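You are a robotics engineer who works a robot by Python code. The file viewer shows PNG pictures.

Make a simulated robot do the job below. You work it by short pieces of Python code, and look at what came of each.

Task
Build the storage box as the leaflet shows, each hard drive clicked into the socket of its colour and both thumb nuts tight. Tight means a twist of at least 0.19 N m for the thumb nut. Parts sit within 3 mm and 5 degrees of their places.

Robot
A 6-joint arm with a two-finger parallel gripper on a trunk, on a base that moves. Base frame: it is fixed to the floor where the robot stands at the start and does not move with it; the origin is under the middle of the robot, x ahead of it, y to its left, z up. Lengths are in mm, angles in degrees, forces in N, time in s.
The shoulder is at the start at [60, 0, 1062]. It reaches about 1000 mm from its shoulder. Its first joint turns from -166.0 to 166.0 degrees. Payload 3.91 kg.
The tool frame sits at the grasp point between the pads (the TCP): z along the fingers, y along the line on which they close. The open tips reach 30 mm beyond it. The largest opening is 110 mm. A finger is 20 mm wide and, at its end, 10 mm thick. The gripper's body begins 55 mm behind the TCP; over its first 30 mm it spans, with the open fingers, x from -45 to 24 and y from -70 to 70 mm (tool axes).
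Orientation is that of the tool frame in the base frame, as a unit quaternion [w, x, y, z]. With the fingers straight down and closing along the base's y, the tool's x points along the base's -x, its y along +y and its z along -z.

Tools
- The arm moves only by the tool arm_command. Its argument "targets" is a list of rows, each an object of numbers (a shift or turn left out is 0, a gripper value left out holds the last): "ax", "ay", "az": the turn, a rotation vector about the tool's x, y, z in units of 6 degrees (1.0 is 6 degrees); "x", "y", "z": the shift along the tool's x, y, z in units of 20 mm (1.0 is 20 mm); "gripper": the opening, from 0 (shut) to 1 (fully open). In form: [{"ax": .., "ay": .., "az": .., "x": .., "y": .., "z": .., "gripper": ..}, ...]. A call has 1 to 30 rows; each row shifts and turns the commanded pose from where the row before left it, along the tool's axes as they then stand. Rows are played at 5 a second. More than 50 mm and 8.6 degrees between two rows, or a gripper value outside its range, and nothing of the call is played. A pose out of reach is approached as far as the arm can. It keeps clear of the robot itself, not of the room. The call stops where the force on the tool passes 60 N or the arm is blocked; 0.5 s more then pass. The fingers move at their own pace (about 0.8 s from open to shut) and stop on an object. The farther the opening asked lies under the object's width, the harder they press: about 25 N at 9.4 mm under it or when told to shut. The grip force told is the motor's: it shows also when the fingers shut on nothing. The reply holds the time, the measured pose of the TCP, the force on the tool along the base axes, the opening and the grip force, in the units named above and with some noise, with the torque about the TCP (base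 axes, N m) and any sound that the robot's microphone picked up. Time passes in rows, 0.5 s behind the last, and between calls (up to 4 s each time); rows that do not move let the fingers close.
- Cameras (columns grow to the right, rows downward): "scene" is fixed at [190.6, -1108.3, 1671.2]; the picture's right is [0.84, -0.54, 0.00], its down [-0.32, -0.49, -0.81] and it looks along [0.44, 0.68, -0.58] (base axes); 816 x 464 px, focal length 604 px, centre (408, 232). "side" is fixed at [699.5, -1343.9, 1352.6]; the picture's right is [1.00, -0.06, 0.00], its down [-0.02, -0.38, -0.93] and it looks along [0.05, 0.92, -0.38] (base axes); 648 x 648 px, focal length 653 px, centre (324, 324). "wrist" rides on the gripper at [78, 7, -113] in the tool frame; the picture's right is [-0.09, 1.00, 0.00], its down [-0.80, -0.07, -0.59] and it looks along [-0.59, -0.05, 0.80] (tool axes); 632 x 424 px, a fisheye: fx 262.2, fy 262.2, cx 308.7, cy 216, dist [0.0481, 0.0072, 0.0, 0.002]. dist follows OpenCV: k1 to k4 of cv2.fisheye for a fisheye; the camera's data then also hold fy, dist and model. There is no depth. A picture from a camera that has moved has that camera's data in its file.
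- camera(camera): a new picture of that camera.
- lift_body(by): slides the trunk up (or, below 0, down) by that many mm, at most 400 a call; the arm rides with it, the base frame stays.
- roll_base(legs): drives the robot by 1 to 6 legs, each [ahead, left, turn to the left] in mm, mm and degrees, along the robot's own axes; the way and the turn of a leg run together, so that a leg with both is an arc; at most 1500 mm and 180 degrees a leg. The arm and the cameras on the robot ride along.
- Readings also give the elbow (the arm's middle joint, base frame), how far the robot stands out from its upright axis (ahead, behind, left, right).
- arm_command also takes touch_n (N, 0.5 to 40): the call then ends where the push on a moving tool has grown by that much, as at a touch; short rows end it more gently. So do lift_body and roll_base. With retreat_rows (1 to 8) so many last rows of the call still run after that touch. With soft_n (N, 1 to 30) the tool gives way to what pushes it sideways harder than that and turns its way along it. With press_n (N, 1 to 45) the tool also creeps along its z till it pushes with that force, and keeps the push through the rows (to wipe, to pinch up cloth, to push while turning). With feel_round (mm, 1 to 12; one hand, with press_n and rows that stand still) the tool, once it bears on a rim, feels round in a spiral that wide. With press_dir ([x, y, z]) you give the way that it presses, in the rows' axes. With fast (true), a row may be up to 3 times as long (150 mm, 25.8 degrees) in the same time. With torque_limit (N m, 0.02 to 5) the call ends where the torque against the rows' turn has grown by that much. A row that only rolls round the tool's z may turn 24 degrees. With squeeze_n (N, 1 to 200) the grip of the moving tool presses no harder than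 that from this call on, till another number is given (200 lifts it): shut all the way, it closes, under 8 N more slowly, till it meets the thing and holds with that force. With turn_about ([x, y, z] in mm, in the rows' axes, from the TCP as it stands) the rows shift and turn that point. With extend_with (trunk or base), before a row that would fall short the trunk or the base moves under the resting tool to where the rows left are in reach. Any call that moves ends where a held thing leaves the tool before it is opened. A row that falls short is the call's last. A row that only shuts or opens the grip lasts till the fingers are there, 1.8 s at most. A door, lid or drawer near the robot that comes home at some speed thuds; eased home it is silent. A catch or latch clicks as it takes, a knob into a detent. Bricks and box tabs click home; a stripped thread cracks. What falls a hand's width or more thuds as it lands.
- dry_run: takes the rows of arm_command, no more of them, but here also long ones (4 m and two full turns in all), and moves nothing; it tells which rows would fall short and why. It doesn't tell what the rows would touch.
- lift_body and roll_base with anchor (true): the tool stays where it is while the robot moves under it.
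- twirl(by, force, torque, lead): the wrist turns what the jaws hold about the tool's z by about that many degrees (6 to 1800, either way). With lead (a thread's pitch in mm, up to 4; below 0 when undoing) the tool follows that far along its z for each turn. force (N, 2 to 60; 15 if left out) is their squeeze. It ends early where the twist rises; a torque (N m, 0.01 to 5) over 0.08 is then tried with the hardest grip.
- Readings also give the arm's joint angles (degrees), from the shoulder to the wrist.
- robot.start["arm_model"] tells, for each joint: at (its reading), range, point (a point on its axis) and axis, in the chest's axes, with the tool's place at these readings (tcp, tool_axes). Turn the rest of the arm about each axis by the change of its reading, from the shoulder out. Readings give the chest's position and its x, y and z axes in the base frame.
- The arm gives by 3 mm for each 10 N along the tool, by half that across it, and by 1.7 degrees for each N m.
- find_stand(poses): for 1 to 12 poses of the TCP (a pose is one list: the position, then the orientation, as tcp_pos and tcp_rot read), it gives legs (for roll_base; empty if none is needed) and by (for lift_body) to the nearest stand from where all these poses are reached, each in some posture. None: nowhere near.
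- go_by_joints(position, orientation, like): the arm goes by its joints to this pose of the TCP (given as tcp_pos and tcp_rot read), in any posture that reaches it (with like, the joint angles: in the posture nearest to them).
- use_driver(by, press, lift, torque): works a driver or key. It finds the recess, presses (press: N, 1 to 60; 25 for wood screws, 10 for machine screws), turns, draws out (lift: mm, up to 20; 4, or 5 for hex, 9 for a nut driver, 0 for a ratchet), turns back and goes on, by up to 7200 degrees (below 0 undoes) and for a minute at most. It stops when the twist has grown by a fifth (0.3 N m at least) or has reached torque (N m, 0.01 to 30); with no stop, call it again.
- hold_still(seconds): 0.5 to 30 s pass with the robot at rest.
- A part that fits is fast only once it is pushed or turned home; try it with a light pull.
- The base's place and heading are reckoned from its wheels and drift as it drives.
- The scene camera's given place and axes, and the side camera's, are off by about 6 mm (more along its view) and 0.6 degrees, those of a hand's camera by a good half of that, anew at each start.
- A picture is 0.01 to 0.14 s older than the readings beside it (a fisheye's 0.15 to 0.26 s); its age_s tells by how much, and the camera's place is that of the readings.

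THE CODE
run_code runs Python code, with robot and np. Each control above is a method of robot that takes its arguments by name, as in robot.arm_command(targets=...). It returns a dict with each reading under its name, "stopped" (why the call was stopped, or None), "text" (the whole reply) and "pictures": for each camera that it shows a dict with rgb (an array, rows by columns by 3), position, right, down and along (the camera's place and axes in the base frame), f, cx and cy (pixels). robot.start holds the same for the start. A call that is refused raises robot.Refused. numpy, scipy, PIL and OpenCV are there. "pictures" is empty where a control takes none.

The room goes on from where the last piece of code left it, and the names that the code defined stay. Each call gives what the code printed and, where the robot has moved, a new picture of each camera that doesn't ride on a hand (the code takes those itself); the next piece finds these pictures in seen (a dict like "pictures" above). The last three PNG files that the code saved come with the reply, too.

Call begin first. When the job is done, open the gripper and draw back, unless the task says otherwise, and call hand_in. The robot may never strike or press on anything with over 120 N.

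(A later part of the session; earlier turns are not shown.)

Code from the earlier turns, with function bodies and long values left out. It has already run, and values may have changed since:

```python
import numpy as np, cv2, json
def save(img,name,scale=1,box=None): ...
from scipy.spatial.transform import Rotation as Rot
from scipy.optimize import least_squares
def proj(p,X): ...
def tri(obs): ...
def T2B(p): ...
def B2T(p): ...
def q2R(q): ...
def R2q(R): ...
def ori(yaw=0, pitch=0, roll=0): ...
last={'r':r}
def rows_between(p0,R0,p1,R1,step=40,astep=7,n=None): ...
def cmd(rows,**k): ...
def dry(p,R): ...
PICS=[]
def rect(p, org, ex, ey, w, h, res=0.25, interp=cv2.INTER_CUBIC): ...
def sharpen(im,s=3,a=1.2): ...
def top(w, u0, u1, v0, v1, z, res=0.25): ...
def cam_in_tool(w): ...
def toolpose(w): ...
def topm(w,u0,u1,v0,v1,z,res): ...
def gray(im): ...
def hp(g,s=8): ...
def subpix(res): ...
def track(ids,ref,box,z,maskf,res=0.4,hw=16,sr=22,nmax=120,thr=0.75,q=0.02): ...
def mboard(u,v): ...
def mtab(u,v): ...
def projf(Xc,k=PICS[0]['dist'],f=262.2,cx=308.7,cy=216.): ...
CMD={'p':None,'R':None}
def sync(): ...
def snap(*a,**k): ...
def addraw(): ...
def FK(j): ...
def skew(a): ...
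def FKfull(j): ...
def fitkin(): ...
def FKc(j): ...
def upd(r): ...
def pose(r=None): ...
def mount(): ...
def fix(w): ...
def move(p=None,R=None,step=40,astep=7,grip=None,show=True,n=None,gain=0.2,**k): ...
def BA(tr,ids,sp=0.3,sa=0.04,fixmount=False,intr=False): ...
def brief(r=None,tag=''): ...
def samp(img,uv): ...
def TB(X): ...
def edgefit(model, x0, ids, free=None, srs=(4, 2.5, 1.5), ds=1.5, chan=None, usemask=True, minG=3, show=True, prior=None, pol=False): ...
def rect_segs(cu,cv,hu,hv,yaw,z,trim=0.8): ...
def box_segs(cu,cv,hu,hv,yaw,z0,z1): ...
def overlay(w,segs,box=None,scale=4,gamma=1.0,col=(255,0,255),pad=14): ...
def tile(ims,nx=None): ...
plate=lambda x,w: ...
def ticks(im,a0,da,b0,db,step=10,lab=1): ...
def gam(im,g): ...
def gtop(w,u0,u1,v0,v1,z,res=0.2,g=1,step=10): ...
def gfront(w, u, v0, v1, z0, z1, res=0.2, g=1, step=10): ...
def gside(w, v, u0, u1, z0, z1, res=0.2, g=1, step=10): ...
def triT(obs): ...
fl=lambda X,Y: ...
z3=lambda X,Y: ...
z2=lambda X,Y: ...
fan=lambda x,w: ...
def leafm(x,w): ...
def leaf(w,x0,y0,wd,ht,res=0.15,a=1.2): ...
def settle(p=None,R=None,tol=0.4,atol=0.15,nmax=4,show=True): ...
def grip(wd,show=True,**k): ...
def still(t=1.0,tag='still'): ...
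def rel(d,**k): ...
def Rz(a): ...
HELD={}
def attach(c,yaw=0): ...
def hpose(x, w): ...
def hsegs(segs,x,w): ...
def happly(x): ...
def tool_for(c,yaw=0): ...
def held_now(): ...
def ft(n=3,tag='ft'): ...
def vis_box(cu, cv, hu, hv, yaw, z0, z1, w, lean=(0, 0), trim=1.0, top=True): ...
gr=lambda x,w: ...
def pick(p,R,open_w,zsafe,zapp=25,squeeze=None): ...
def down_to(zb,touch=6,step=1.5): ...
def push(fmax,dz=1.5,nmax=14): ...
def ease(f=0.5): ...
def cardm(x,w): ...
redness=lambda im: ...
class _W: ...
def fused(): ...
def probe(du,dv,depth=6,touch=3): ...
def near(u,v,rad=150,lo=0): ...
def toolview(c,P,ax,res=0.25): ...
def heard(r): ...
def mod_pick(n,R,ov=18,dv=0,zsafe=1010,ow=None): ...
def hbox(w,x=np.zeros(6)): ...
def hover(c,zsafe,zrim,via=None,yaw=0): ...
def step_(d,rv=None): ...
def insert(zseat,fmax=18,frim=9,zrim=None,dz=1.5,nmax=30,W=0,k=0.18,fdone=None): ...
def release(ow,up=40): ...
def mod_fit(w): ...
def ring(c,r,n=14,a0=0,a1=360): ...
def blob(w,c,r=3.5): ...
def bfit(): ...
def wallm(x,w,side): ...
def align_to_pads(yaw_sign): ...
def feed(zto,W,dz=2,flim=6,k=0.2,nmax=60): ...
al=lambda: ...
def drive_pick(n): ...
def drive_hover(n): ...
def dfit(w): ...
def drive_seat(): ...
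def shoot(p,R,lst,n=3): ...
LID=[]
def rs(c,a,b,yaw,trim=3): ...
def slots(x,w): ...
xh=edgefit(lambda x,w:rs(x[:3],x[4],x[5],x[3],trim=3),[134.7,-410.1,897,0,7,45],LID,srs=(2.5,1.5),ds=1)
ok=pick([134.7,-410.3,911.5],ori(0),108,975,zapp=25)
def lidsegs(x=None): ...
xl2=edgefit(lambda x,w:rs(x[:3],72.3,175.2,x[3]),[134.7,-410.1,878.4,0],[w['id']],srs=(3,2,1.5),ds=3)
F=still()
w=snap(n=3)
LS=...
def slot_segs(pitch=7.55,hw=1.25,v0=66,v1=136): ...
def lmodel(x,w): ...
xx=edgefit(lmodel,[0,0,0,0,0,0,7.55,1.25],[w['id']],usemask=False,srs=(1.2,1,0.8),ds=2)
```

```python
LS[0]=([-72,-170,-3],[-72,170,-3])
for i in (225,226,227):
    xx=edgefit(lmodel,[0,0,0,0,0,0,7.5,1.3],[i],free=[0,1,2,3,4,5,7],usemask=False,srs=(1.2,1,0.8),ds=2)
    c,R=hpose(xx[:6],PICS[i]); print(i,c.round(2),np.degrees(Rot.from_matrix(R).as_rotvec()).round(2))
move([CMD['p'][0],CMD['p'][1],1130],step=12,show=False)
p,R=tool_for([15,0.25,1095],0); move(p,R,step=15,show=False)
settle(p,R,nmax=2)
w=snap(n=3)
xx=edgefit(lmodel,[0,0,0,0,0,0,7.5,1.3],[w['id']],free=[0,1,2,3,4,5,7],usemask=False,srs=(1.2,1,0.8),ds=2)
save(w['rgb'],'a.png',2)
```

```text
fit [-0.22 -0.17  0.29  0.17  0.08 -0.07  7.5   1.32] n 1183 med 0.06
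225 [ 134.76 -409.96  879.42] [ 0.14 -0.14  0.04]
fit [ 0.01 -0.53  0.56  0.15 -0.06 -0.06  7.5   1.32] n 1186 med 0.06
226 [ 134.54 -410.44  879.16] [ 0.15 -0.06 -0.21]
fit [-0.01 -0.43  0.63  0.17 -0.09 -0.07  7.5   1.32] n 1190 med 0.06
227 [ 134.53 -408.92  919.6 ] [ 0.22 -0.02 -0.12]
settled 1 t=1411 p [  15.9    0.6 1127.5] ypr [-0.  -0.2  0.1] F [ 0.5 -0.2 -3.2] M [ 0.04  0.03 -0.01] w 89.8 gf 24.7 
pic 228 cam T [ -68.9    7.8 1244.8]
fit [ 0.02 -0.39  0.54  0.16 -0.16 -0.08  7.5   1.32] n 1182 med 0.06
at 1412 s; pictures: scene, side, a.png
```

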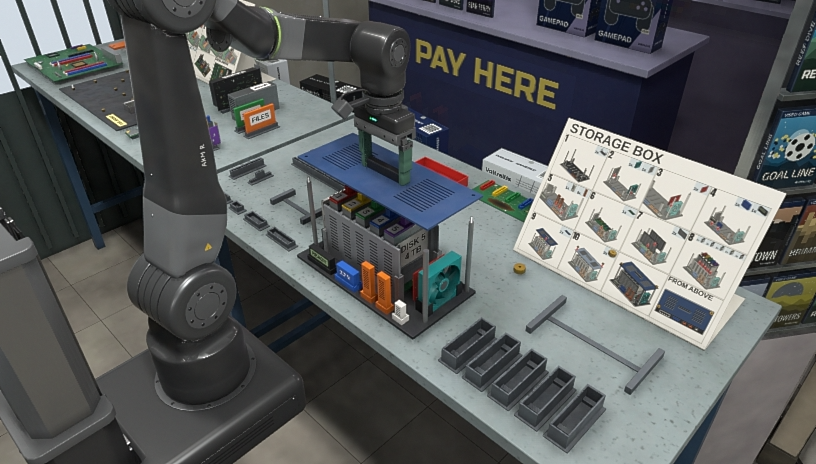

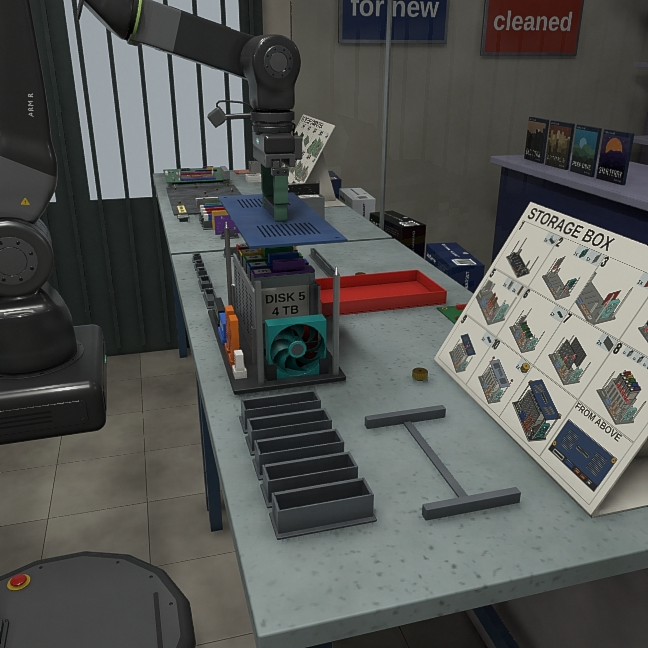

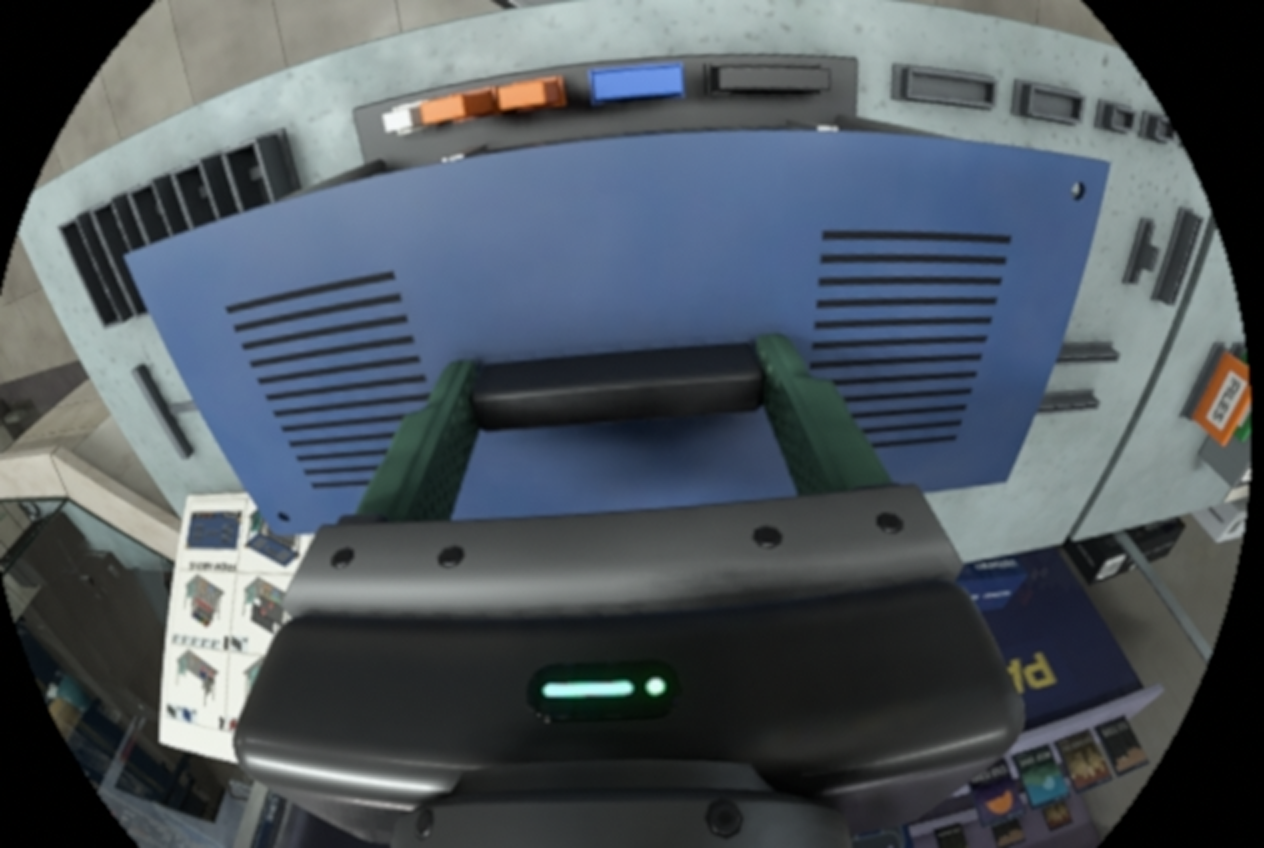

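```python
happly([0,-0.4,0.3,0.08,-0.05,-0.07]); HELD['W']=3.5
p,R=tool_for([15,0.25,1058],-0.07)
r=move(p,R,step=5,touch_n=3,show=False)
settle(p,R,tol=0.3,atol=0.1,nmax=5); print(held_now())
def holes():
    p,R=pose(); c=p+R@HELD['c']; Q=R@HELD['R']; return (c+Q@[-60,162,0]).round(1),(c+Q@[60,-162,0]).round(1)
print(holes())
for i in range(22):
    r,F,M=step_(np.array([0,0,-1.0])); F[2]+=HELD['W']
    print(i,*holes(),'F',F.round(1),'M',M.round(2),heard(r),r['stopped'] or '')
    if F[2]>2.5 or r['stopped'] or np.abs(F[:2]).max()>3: break
w=snap(n=3); save(w['rgb'],'a.png',2)
```

```text
settled 4 t=1417 p [  15.3    0.5 1090.2] ypr [-0.  -0.3  0. ] F [ 0.2 -0.9 -3.7] M [-0.02 -0.02 -0.03] w 89.8 gf 25.3 
(array([  15.17,    0.57, 1057.75]), array([ 0.05,  0.1 , -0.03]))
(array([ -44.7,  162.6, 1058. ]), array([  75.1, -161.5, 1057.5]))
0 [ -44.8  161.9 1058. ] [  75.1 -162.2 1057.5] F [ 0.1 -0.1 -0.1] M [0.02 0.04 0.02] [] 
1 [ -45.5  161.9 1055.7] [  73.8 -162.4 1055.1] F [-0.1  0.2 -0.2] M [0.   0.02 0.02] [] 
2 [ -45.   162.6 1055.6] [  74.2 -161.7 1055.2] F [ 0.1 -0.1  0. ] M [0.   0.01 0.02] [] 
3 [ -44.6  162.  1053.7] [  74.6 -162.3 1053.2] F [ 0.  -0.3  0.2] M [0.03 0.03 0.02] [] 
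4 [ -43.8  162.1 1052.9] [  75.5 -162.2 1052.6] F [ 0.1 -0.2 -0.1] M [-0.02 -0.02  0.01] [] 
5 [ -44.9  161.9 1051.9] [  74.4 -162.3 1051.4] F [-0.1 -0.1 -0. ] M [ 0.01 -0.01  0.03] [] 
6 [ -44.3  162.7 1051.1] [  75.5 -161.4 1050.8] F [0.2 0.2 0. ] M [ 0.01 -0.04  0.02] [] 
7 [ -45.   161.8 1049.4] [  74.8 -162.2 1048.9] F [0. 0. 0.] M [-0.03  0.01  0.03] [] 
8 [ -45.   161.8 1049.4] [  74.8 -162.2 1048.9] F [-0.   0.2  0.4] M [ 0.    0.05 -0.02] [] 
9 [ -45.   162.6 1048.2] [  74.8 -161.5 1047.7] F [ 0.2 -0.3  0.1] M [0.04 0.02 0.  ] [] 
10 [ -45.7  161.8 1046.4] [  74.1 -162.3 1045.8] F [ 0.2  0.1 -0.1] M [ 0.01 -0.02  0.01] [] 
11 [ -44.9  161.9 1045.7] [  74.9 -162.2 1045.2] F [ 0.2 -0.2  0.1] M [0.01 0.02 0.03] [] 
12 [ -44.9  161.9 1043.9] [  74.3 -162.4 1043.4] F [ 0.1  0.3 -0.1] M [0.04 0.02 0.  ] [] 
13 [ -44.9  161.9 1043.9] [  74.3 -162.4 1043.4] F [-0.1 -0.2  0.2] M [-0.02 -0.03  0.02] [] 
14 [ -44.2  162.  1042.5] [  75.1 -162.3 1042. ] F [ 0.4  0.3 -0.2] M [-0.01  0.01  0.  ] [] 
15 [ -44.7  161.8 1041.9] [  75.7 -162.1 1041.5] F [-0.   0.2 -0.1] M [-0.55 -0.16 -0.1 ] [] 
16 [ -44.4  161.5 1041.7] [  75.6 -162.5 1041.9] F [-0.2  0.2  0.6] M [-0.01  0.02 -0.02] [] 
17 [ -44.8  161.5 1041.2] [  75.3 -162.5 1041.4] F [-0.   0.2  4.8] M [-0.07 -0.27  0.11] [] 
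pic 229 cam T [ -69.5    6.8 1191.1]
at 1434 s; pictures: scene, side, a.png
```

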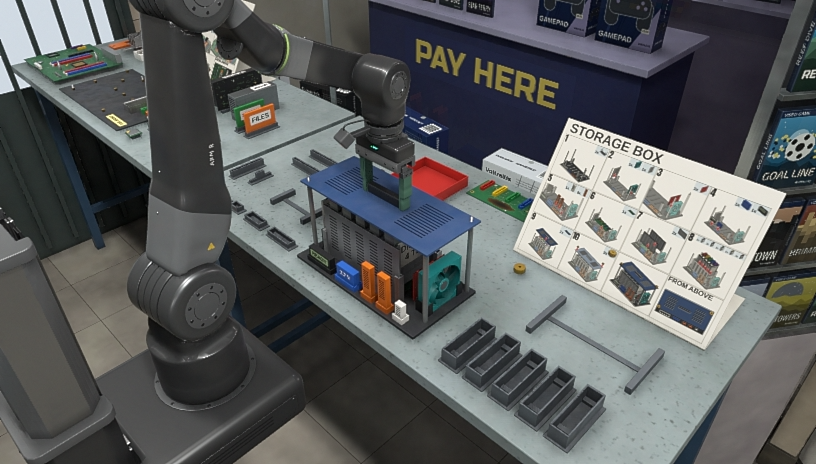

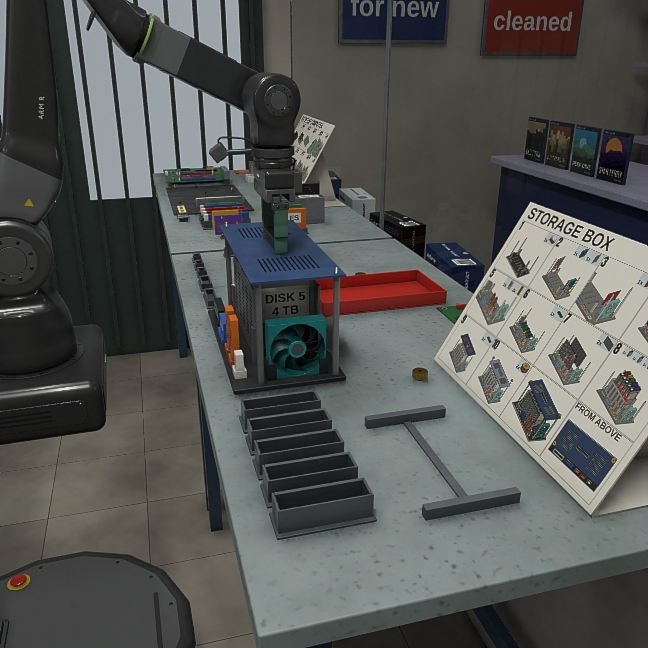

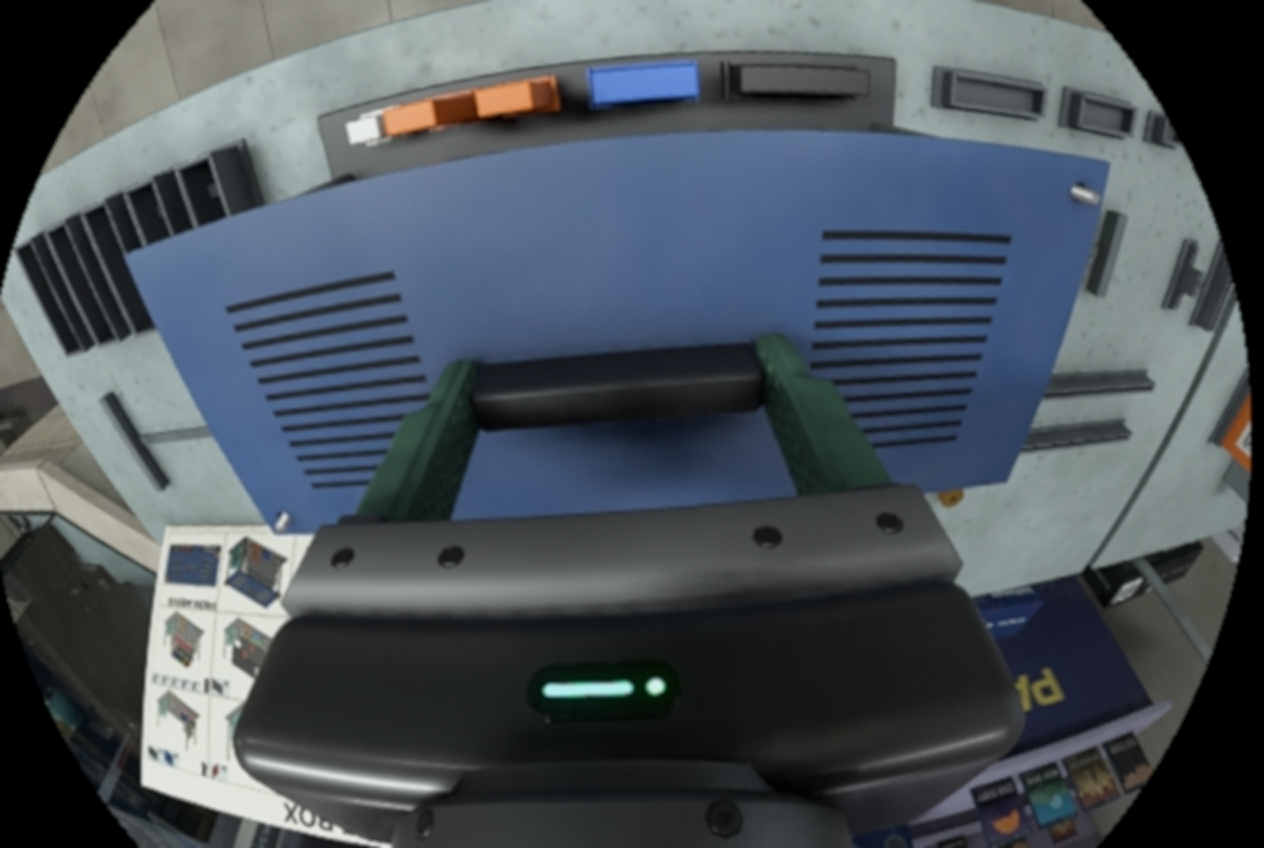

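```python
push(7,dz=1.5,nmax=4); print(holes())
release(106,up=45)
move([15,0,1130],show=False,grip=70)
N1=[];N2=[]
move([215,-185,1130],ori(0),show=False)
shoot([230,-180,1000],ori(0),N1)
shoot([195,-192,945],ori(0),N1)
shoot([195,-192,945],ori(-60),N1)
shoot([195,-192,945],ori(60),N1)
save(tile([cv2.resize(PICS[i]['rgb'],None,fx=1.3,fy=1.3) for i in N1],2),'a.png',1)
```

```text
push t=1434 p [  15.3   -0.6 1073.7] ypr [ 0.  -0.2 -0. ] F [-1.5  0.2  3.8] M [-0.06 -0.04  0.01] w 89.8 gf 24.3 
 push t=1435 p [  15.3   -0.6 1073. ] ypr [-0.1 -0.3 -0. ] F [ 0.  -1.6  8.7] M [0.04 0.02 0.02] w 89.8 gf 25.0 
(array([ -44.5,  161.6, 1040.5]), array([  74.9, -162.6, 1040.6]))
 eased t=1436 p [  14.3    0.  1073.2] ypr [ 0.  -0.4 -0.1] F [-0.5 -1.9  2. ] M [-0.2  -0.23  0.04] w 89.8 gf 25.4 
grip t=1437 p [  14.3    0.  1073.2] ypr [-0.1 -0.4 -0.1] F [0.1 0.1 0.2] M [-0.01  0.   -0.02] w 106.0 gf 0.0 
pic 230 cam T [ 145.2 -174.  1117.5]
pic 231 cam T [ 109.9 -185.7 1060.5]
pic 232 cam T [ 159.2 -114.6 1062.4]
pic 233 cam T [ 145.4 -262.4 1061.2]
at 1456 s; pictures: scene, side, a.png
```

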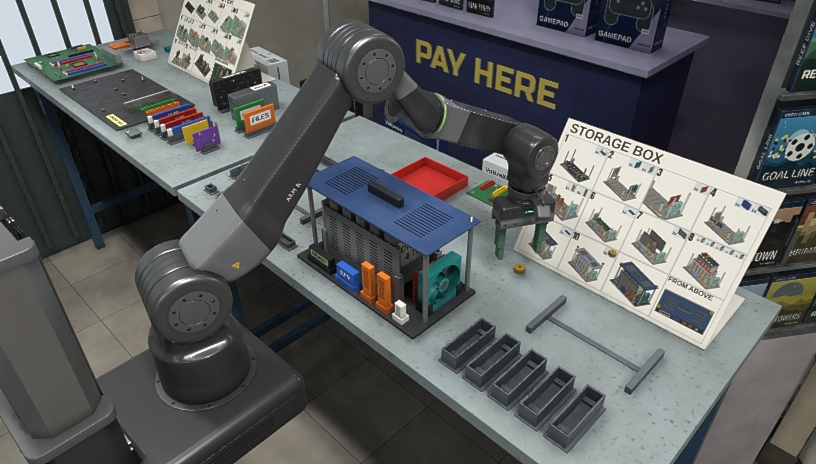

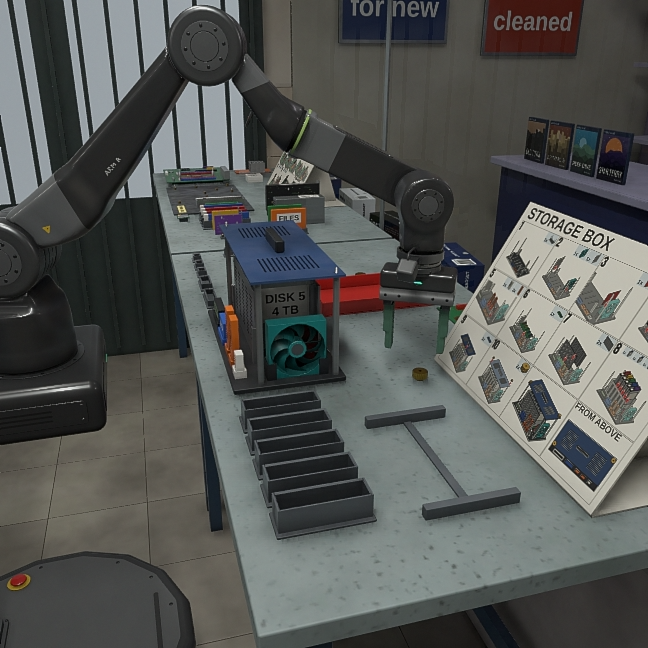

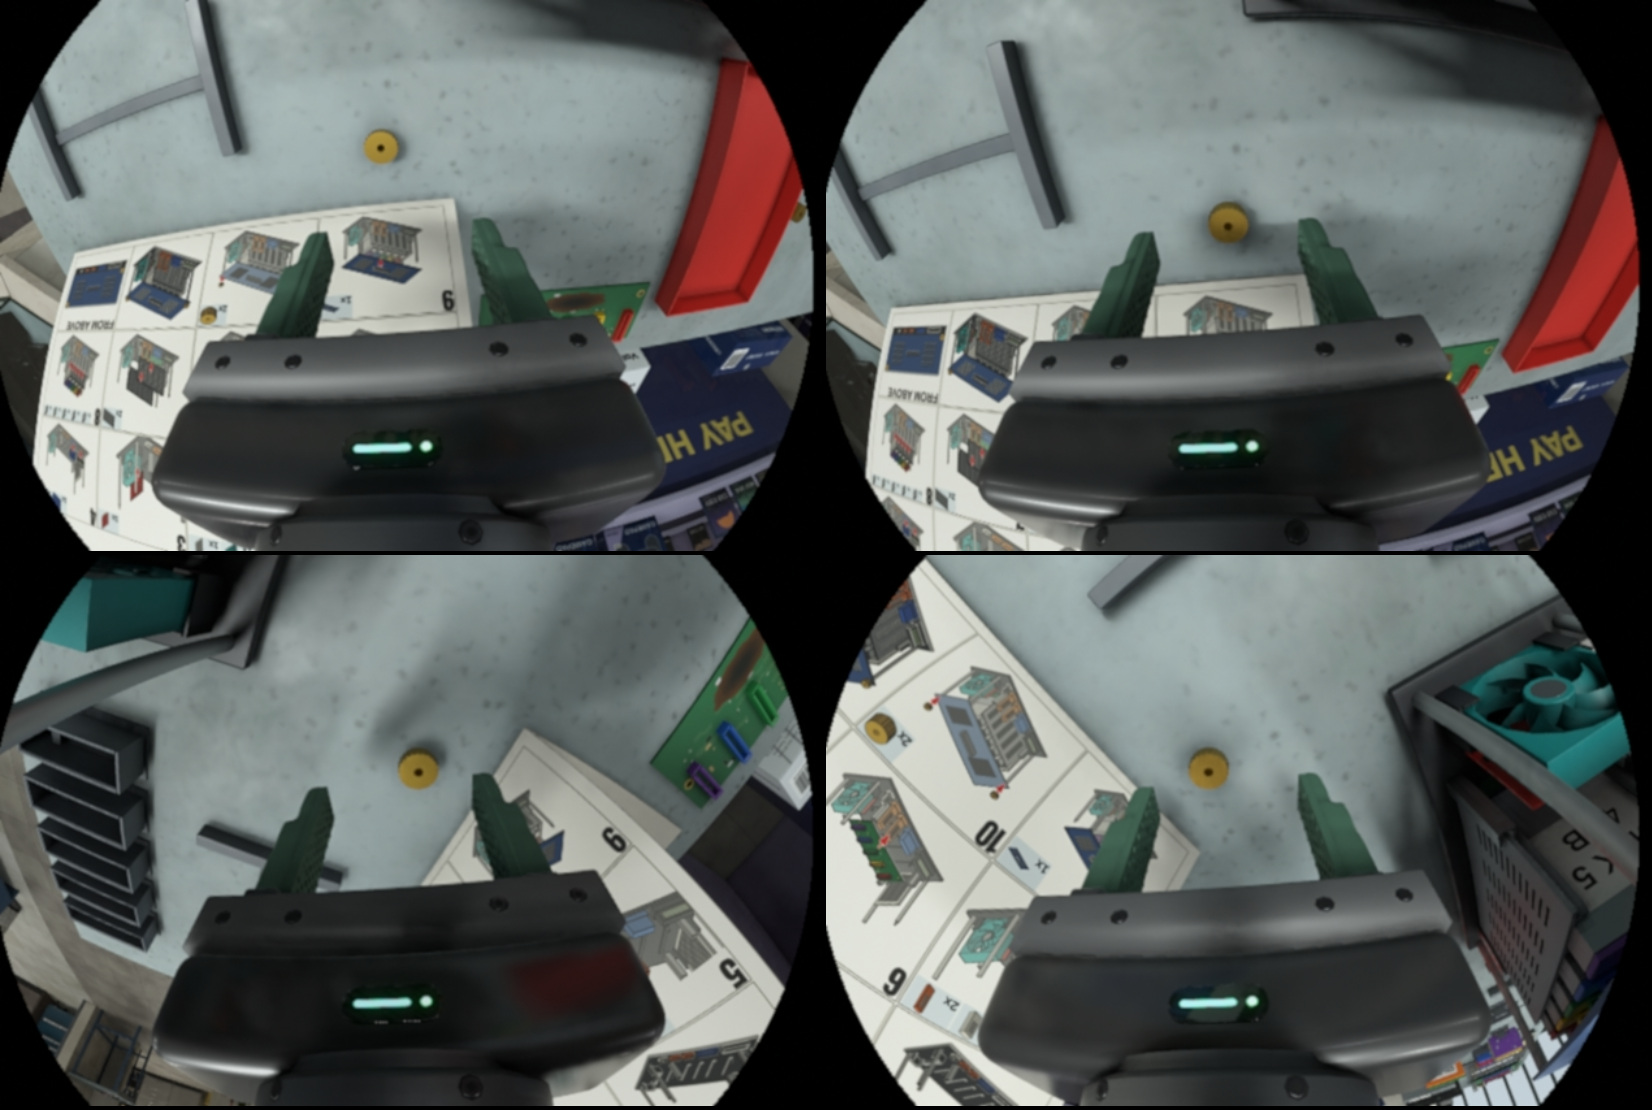

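```python
def darkblob(w,q,r=3):
    g=w['rgb'].astype(float)[...,0]; x0,y0=int(round(q[0])),int(round(q[1])); P=g[y0-r:y0+r+1,x0-r:x0+r+1]
    m=np.clip((P.min()+np.percentile(P,80))/2-P,0,None); yy,xx=np.mgrid[-r:r+1,-r:r+1]
    return x0+(m*xx).sum()/m.sum(),y0+(m*yy).sum()/m.sum()
qs=[(380/1.3,148/1.3),((1228-826)/1.3,227/1.3),(418/1.3,(772-555)/1.3),((1208-826)/1.3,(772-555)/1.3)]
X,e=triT([(i,*darkblob(PICS[i],q,4)) for i,q in zip(N1,qs)]); print(X,e)
yel=lambda im: im[...,0]-im[...,2]
def cyl(x,w,z0=860.5):
    cam=B2T(w['position']); a=np.degrees(np.arctan2(cam[1]-x[1],cam[0]-x[0]))
    return ring([x[0],x[1],x[2]],x[3],10,a+95,a+265)+ring([x[0],x[1],z0],x[3],8,a-70,a+70)
xn=edgefit(cyl,[X[0],X[1],X[2],12],N1,chan=yel,srs=(3,2,1.5),ds=0.7,usemask=False)
save(np.hstack([overlay(PICS[i],cyl(xn,PICS[i])+ring(X,2.3),scale=7,box=(int(q[0])-28,int(q[1])-30,int(q[0])+28,int(q[1])+26)) for i,q in zip(N1,qs)]),'a.png',1)
save(np.hstack([overlay(PICS[i],[],scale=7,box=(int(q[0])-28,int(q[1])-30,int(q[0])+28,int(q[1])+26)) for i,q in zip(N1,qs)]),'b.png',1)
save(PICS[N1[3]]['rgb'][60:230,0:190],'c.png',6)
```

```text
[ 207.3 -193.6  874.1] [[-0.3, -0.1], [-0.3, -0.5], [-0.3, -0.4], [-0.7, 1.0]]
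fit [ 208.05 -193.95  874.67   10.87] n 256 med 0.36
at 1456 s; pictures: a.png, b.png, c.png
```

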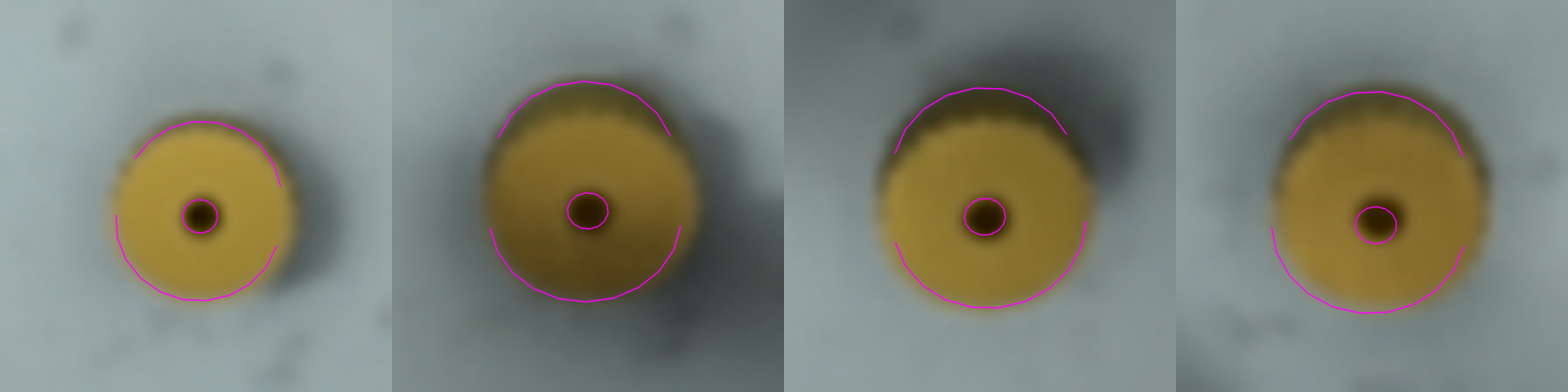

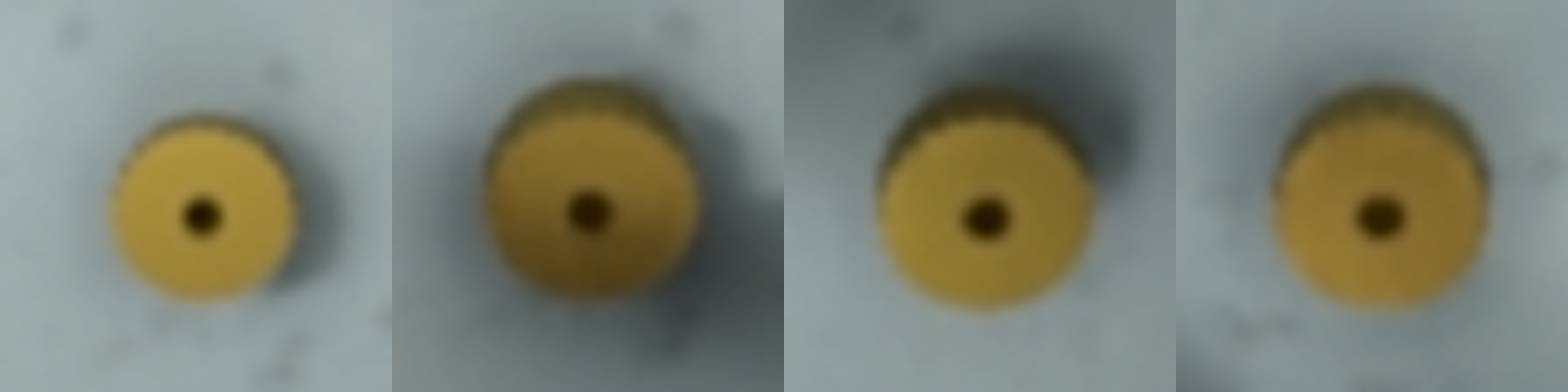

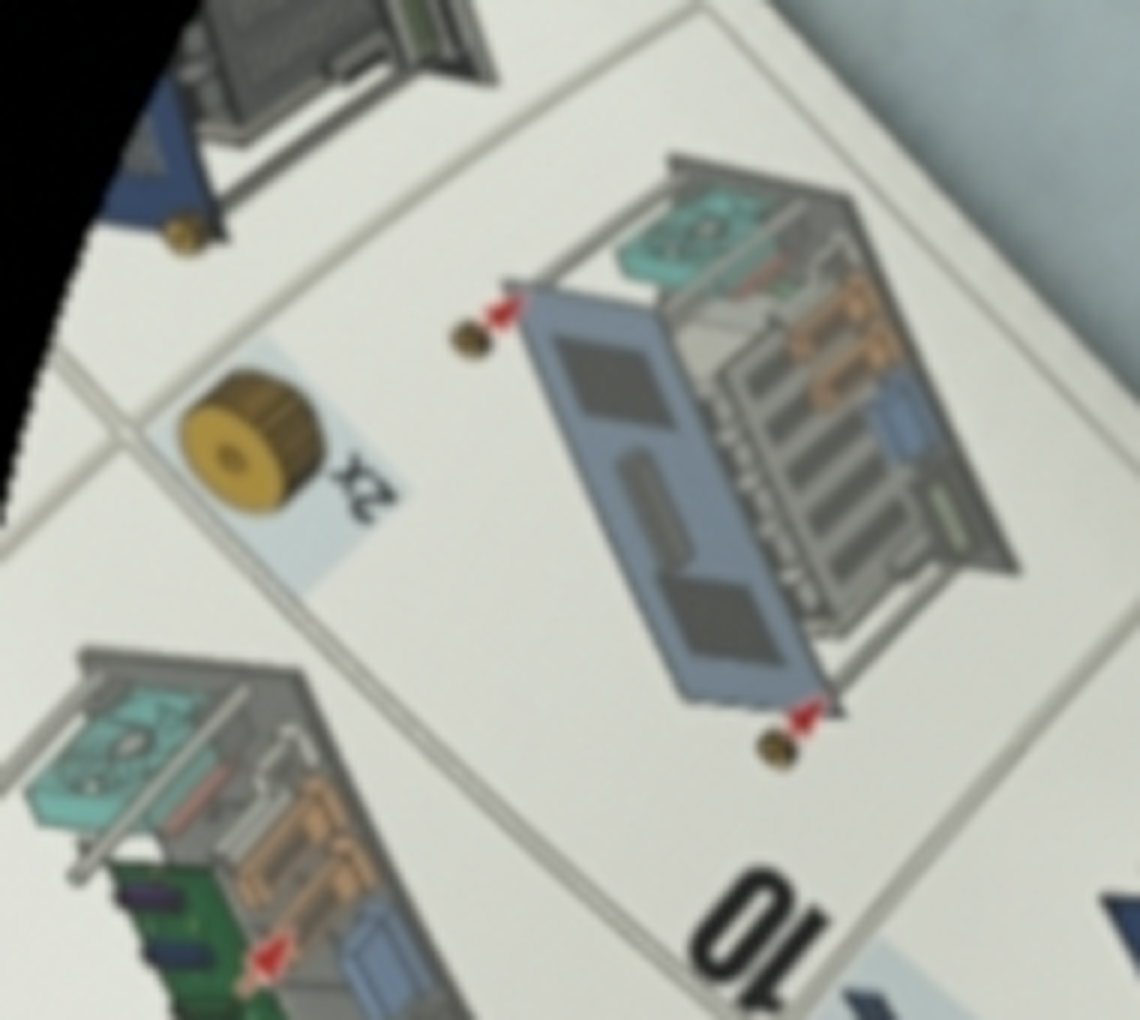

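```python
move([207.4,-193.7,945],ori(70),grip=40,show=False)
ok=pick([207.4,-193.7,893.2],ori(70),40,945,zapp=20); print(ok)
w=PICS[max(PICS)] if isinstance(PICS,dict) else PICS[-1]
q=proj(w,T2B([207.4,-193.7,874.5])); print(q, darkblob(w,q,5))
save(overlay(w,ring([207.4,-193.7,874.5],2.3)+ring([207.4,-193.7,874.5],11.7),box=(250,130,370,230),scale=8),'a.png',1)
```

```text
settled 1 t=1462 p [ 207.5 -193.   893.9] ypr [70.4 -0.2 -0.1] F [ 0.1 -0.7  0. ] M [-0.01 -0.01  0.01] w 39.8 gf 0.0 
grip t=1464 p [ 207.6 -193.7  893.4] ypr [70.3  0.3 -0.2] F [-0.2 -0.1 -0. ] M [-0.01  0.01  0.01] w 23.9 gf 25.6 
still t=1465 p [ 207.6 -193.7  893.4] ypr [70.3  0.3 -0.2] F [0.1 0.3 0.2] M [-0.01  0.02  0.01] w 23.9 gf 25.1 
pic 235 cam T [ 171.3 -271.8 1010.1]
True
[308.25 194.66] (np.float64(308.0256849315069), np.float64(194.04794520547946))
at 1466 s; pictures: scene, side, a.png
```

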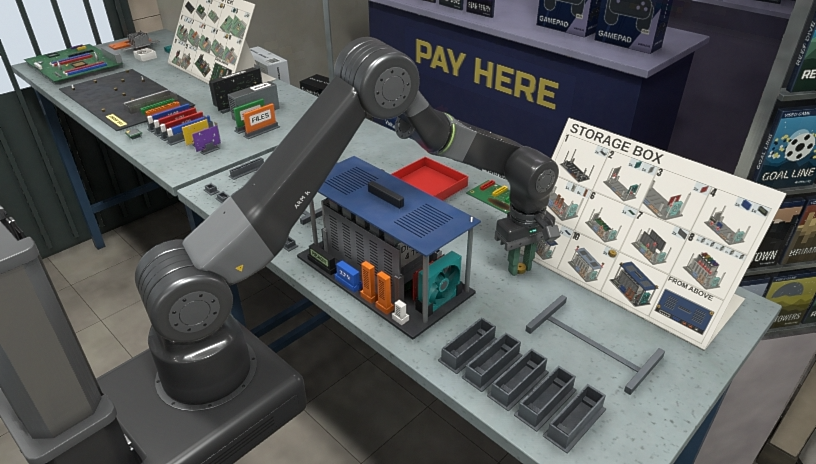

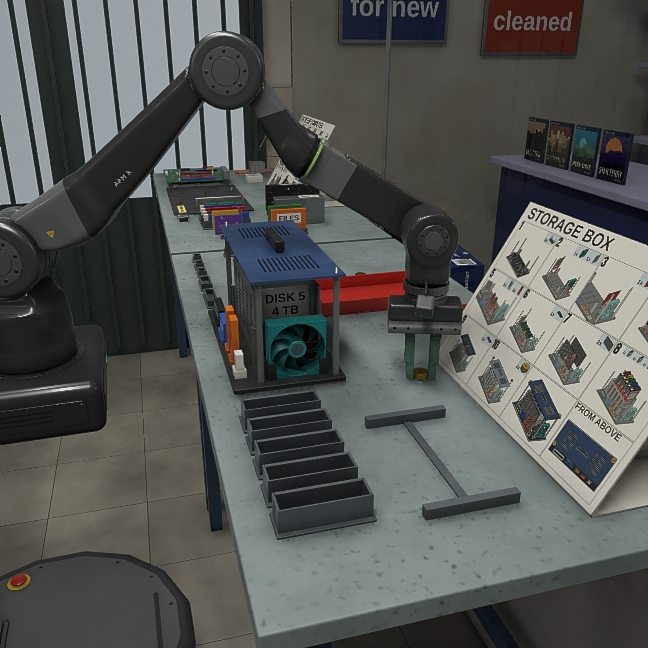

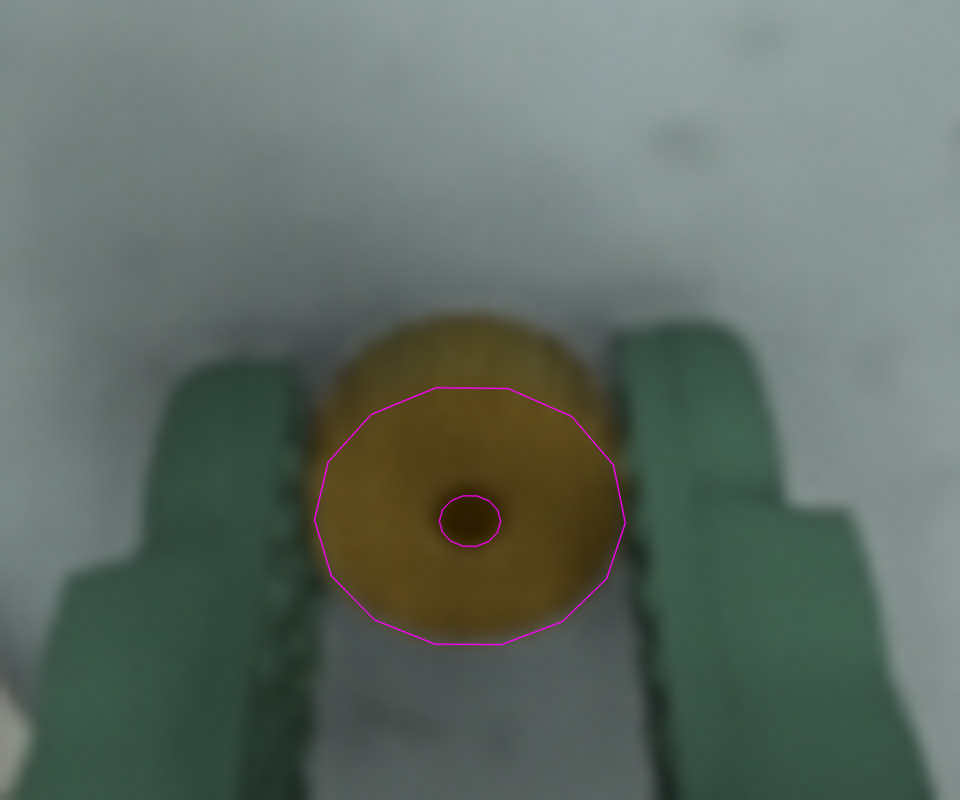

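```python
def onplane(w,q,z):
    f=lambda x: proj(w,T2B([x[0],x[1],z]))-np.array(q)
    c=B2T(w['position']); so=least_squares(f,pose()[0][:2]); return np.r_[so.x,z]
Xn=onplane(w,darkblob(w,q,5),874.3); print(Xn)
attach([Xn[0],Xn[1],860.5],0); HELD['c'][1]=0; HELD['W']=0.4; print(HELD['c'])
rel([0,0,20],step=4,show=False)
move([207.4,-193.7,1125],step=20,show=False); F=still()
p,R=tool_for([74.7,-161.9,1080],0); move(p,R,step=20,show=False); settle(p,R)
w=snap(n=3); print(last['r']['joint angles'],held_now())
c=held_now()[0]
save(overlay(w,ring(c+[0,0,13.8],2.3)+ring([74.7,-161.9,1050],1.6)+ring([74.7,-161.9,1041.6],3),box=(250,110,370,230),scale=8),'a.png',1)
```

```text
[ 207.39 -194.04  874.3 ]
[ 0.54  0.   32.87]
still t=1471 p [ 205.7 -193.1 1124. ] ypr [70.4  0.3 -0.3] F [-0.1 -0.2 -0.6] M [0.   0.01 0.03] w 23.9 gf 25.0 
settled 3 t=1474 p [  74.5 -161.7 1112.8] ypr [70.3  0.3 -0.3] F [-1.   0.2 -0.1] M [ 0.01 -0.01  0.01] w 23.9 gf 24.8 
pic 236 cam T [  38.1 -239.7 1229.4]
[14.2, 28.7, 0.0, 76.8, 0.3, 74.1, -83.4] (array([  74.56, -162.05, 1079.9 ]), array([ 0.01, -0.07, -0.01]))
at 1475 s; pictures: scene, side, a.png
```

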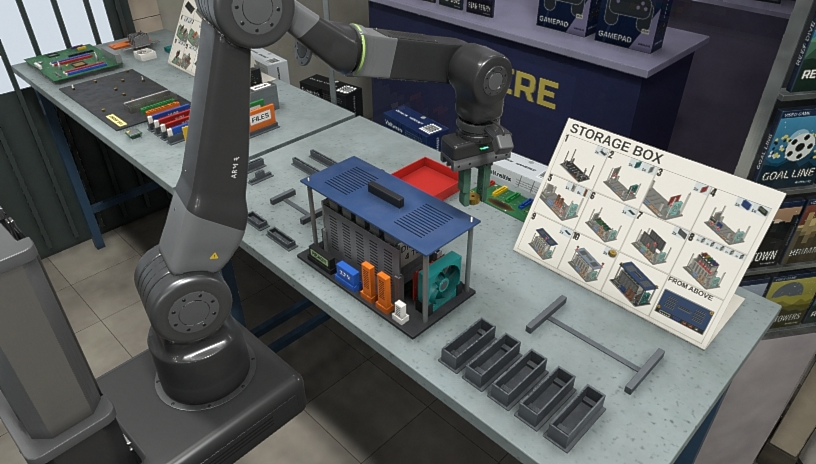

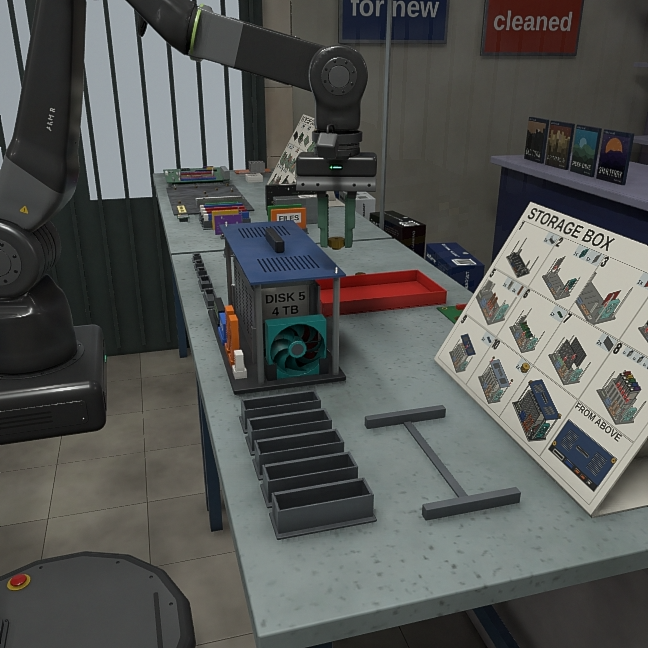

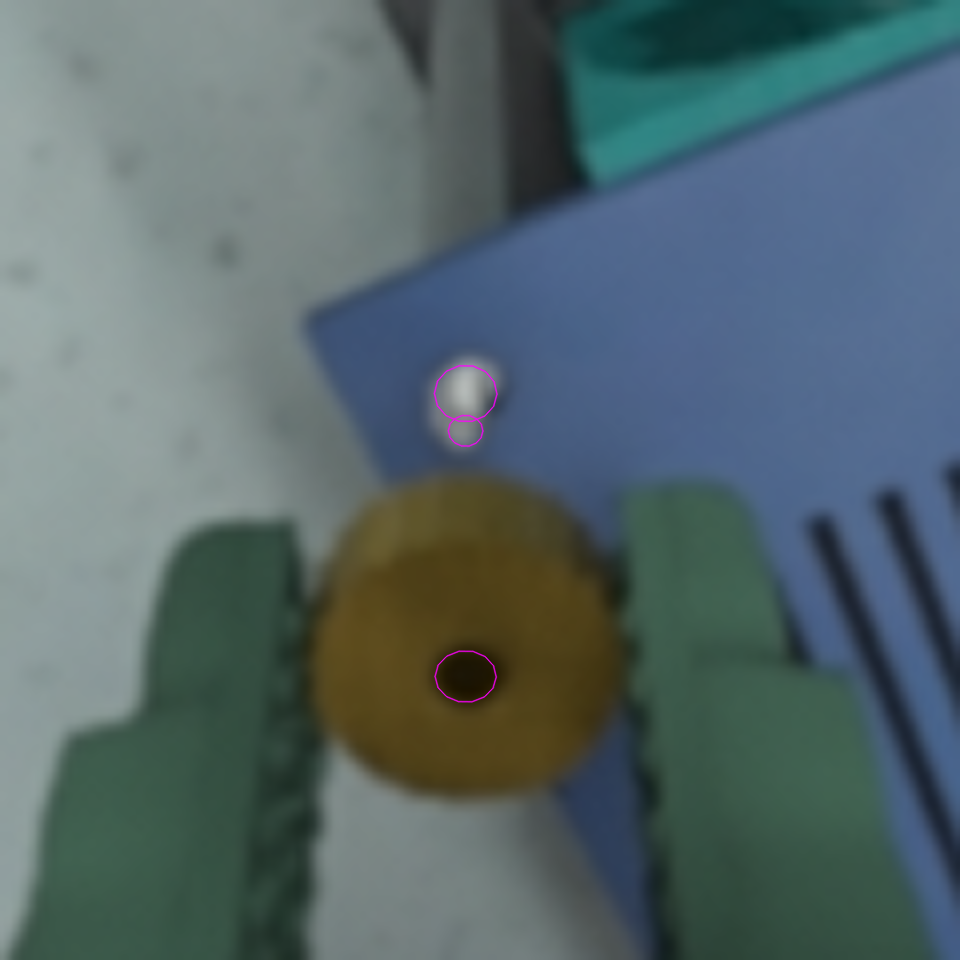

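```python
p,R=tool_for([74.65,-162.0,1053],0)
r=move(p,R,step=4,touch_n=3,show=False); settle(p,R,tol=0.3); print(held_now())
def nut_down(fl=3,n=16,dz=0.7):
    lat=np.zeros(2)
    for i in range(n):
        r,F,M=step_(np.r_[lat,-dz]); F[2]+=HELD['W']
        print(i,fused().round(1),'cmd',(CMD['p']+CMD['R']@HELD['c']).round(1),'F',F.round(1),'M',M.round(2),heard(r),r['stopped'] or '')
        lat=np.clip(0.2*np.sign(F[:2])*np.maximum(abs(F[:2])-0.7,0),-0.5,0.5)
        if F[2]>fl or r['stopped']: break
nut_down()
w=snap(n=3); c=held_now()[0]
save(overlay(w,ring(c+[0,0,13.8],2.3),box=(250,110,370,230),scale=8),'a.png',1)
save(robot.camera(camera='side')['pictures']['side']['rgb'][220:300,300:380],'b.png',10)
```

```text
settled 3 t=1479 p [  74.9 -160.9 1087.1] ypr [70.4  0.3 -0.2] F [-0.3  0.2 -0.2] M [-0.01 -0.01  0.  ] w 23.9 gf 25.2 
(array([  74.84, -161.25, 1054.24]), array([0.03, 0.03, 0.07]))
0 [  74.2 -162.1 1052.8] cmd [  74.6 -162.  1052.3] F [-0.1 -0.   0.1] M [-0.03 -0.   -0.01] [] 
1 [  74.2 -162.1 1052.8] cmd [  74.6 -162.  1051.6] F [0.  0.1 0.1] M [-0.01 -0.01  0.01] [] 
2 [  74.3 -162.3 1052. ] cmd [  74.6 -162.  1050.9] F [0.1 0.1 0.3] M [-0.01 -0.02  0.01] [] 
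3 [  74.1 -162.8 1051.2] cmd [  74.6 -162.  1050.2] F [-0.1  0.1  0.2] M [-0.01 -0.01 -0.02] [] 
4 [  74.5 -162.8 1050.5] cmd [  74.6 -162.  1049.5] F [-0.2  0.  -0.2] M [0.01 0.02 0.  ] [] 
5 [  74.2 -162.3 1049.4] cmd [  74.6 -162.  1048.8] F [0.1 0.3 0.2] M [ 0.   -0.04 -0.01] [] 
6 [  74.2 -162.3 1049.5] cmd [  74.6 -162.  1048.1] F [0.6 0.6 0.2] M [-0.01  0.02  0.01] [] 
7 [  74.1 -162.  1048.6] cmd [  74.6 -162.  1047.4] F [0.7 1.  0.8] M [ 0.04 -0.03  0.  ] [] 
8 [  74.3 -162.4 1047.5] cmd [  74.7 -161.9 1046.7] F [ 2.4  0.6 -0.1] M [-0.   -0.06 -0.01] [] 
9 [  75.  -162.3 1046.5] cmd [  75.  -161.9 1046. ] F [ 0.8 -0.3 -0.3] M [ 0.05  0.02 -0.02] [] 
10 [  75.  -162.3 1046.5] cmd [  75.  -161.9 1045.3] F [ 0.1 -0.1 -0.1] M [-0.01  0.01  0.  ] [] 
11 [  74.8 -162.2 1046.7] cmd [  75.  -161.9 1044.6] F [ 2.9 -0.3  2.1] M [ 0.02 -0.05  0.04] [] 
12 [  75.  -162.3 1046.5] cmd [  75.5 -161.9 1043.9] F [-0.  -0.8  2.4] M [-0.01  0.01  0.02] [] 
13 [  75.  -162.  1046.4] cmd [  75.5 -162.  1043.2] F [0.7 0.7 5.2] M [0.03 0.03 0.01] [] 
pic 237 cam T [  39.  -239.8 1195.5]
at 1492 s; pictures: scene, side, a.png, b.png
```

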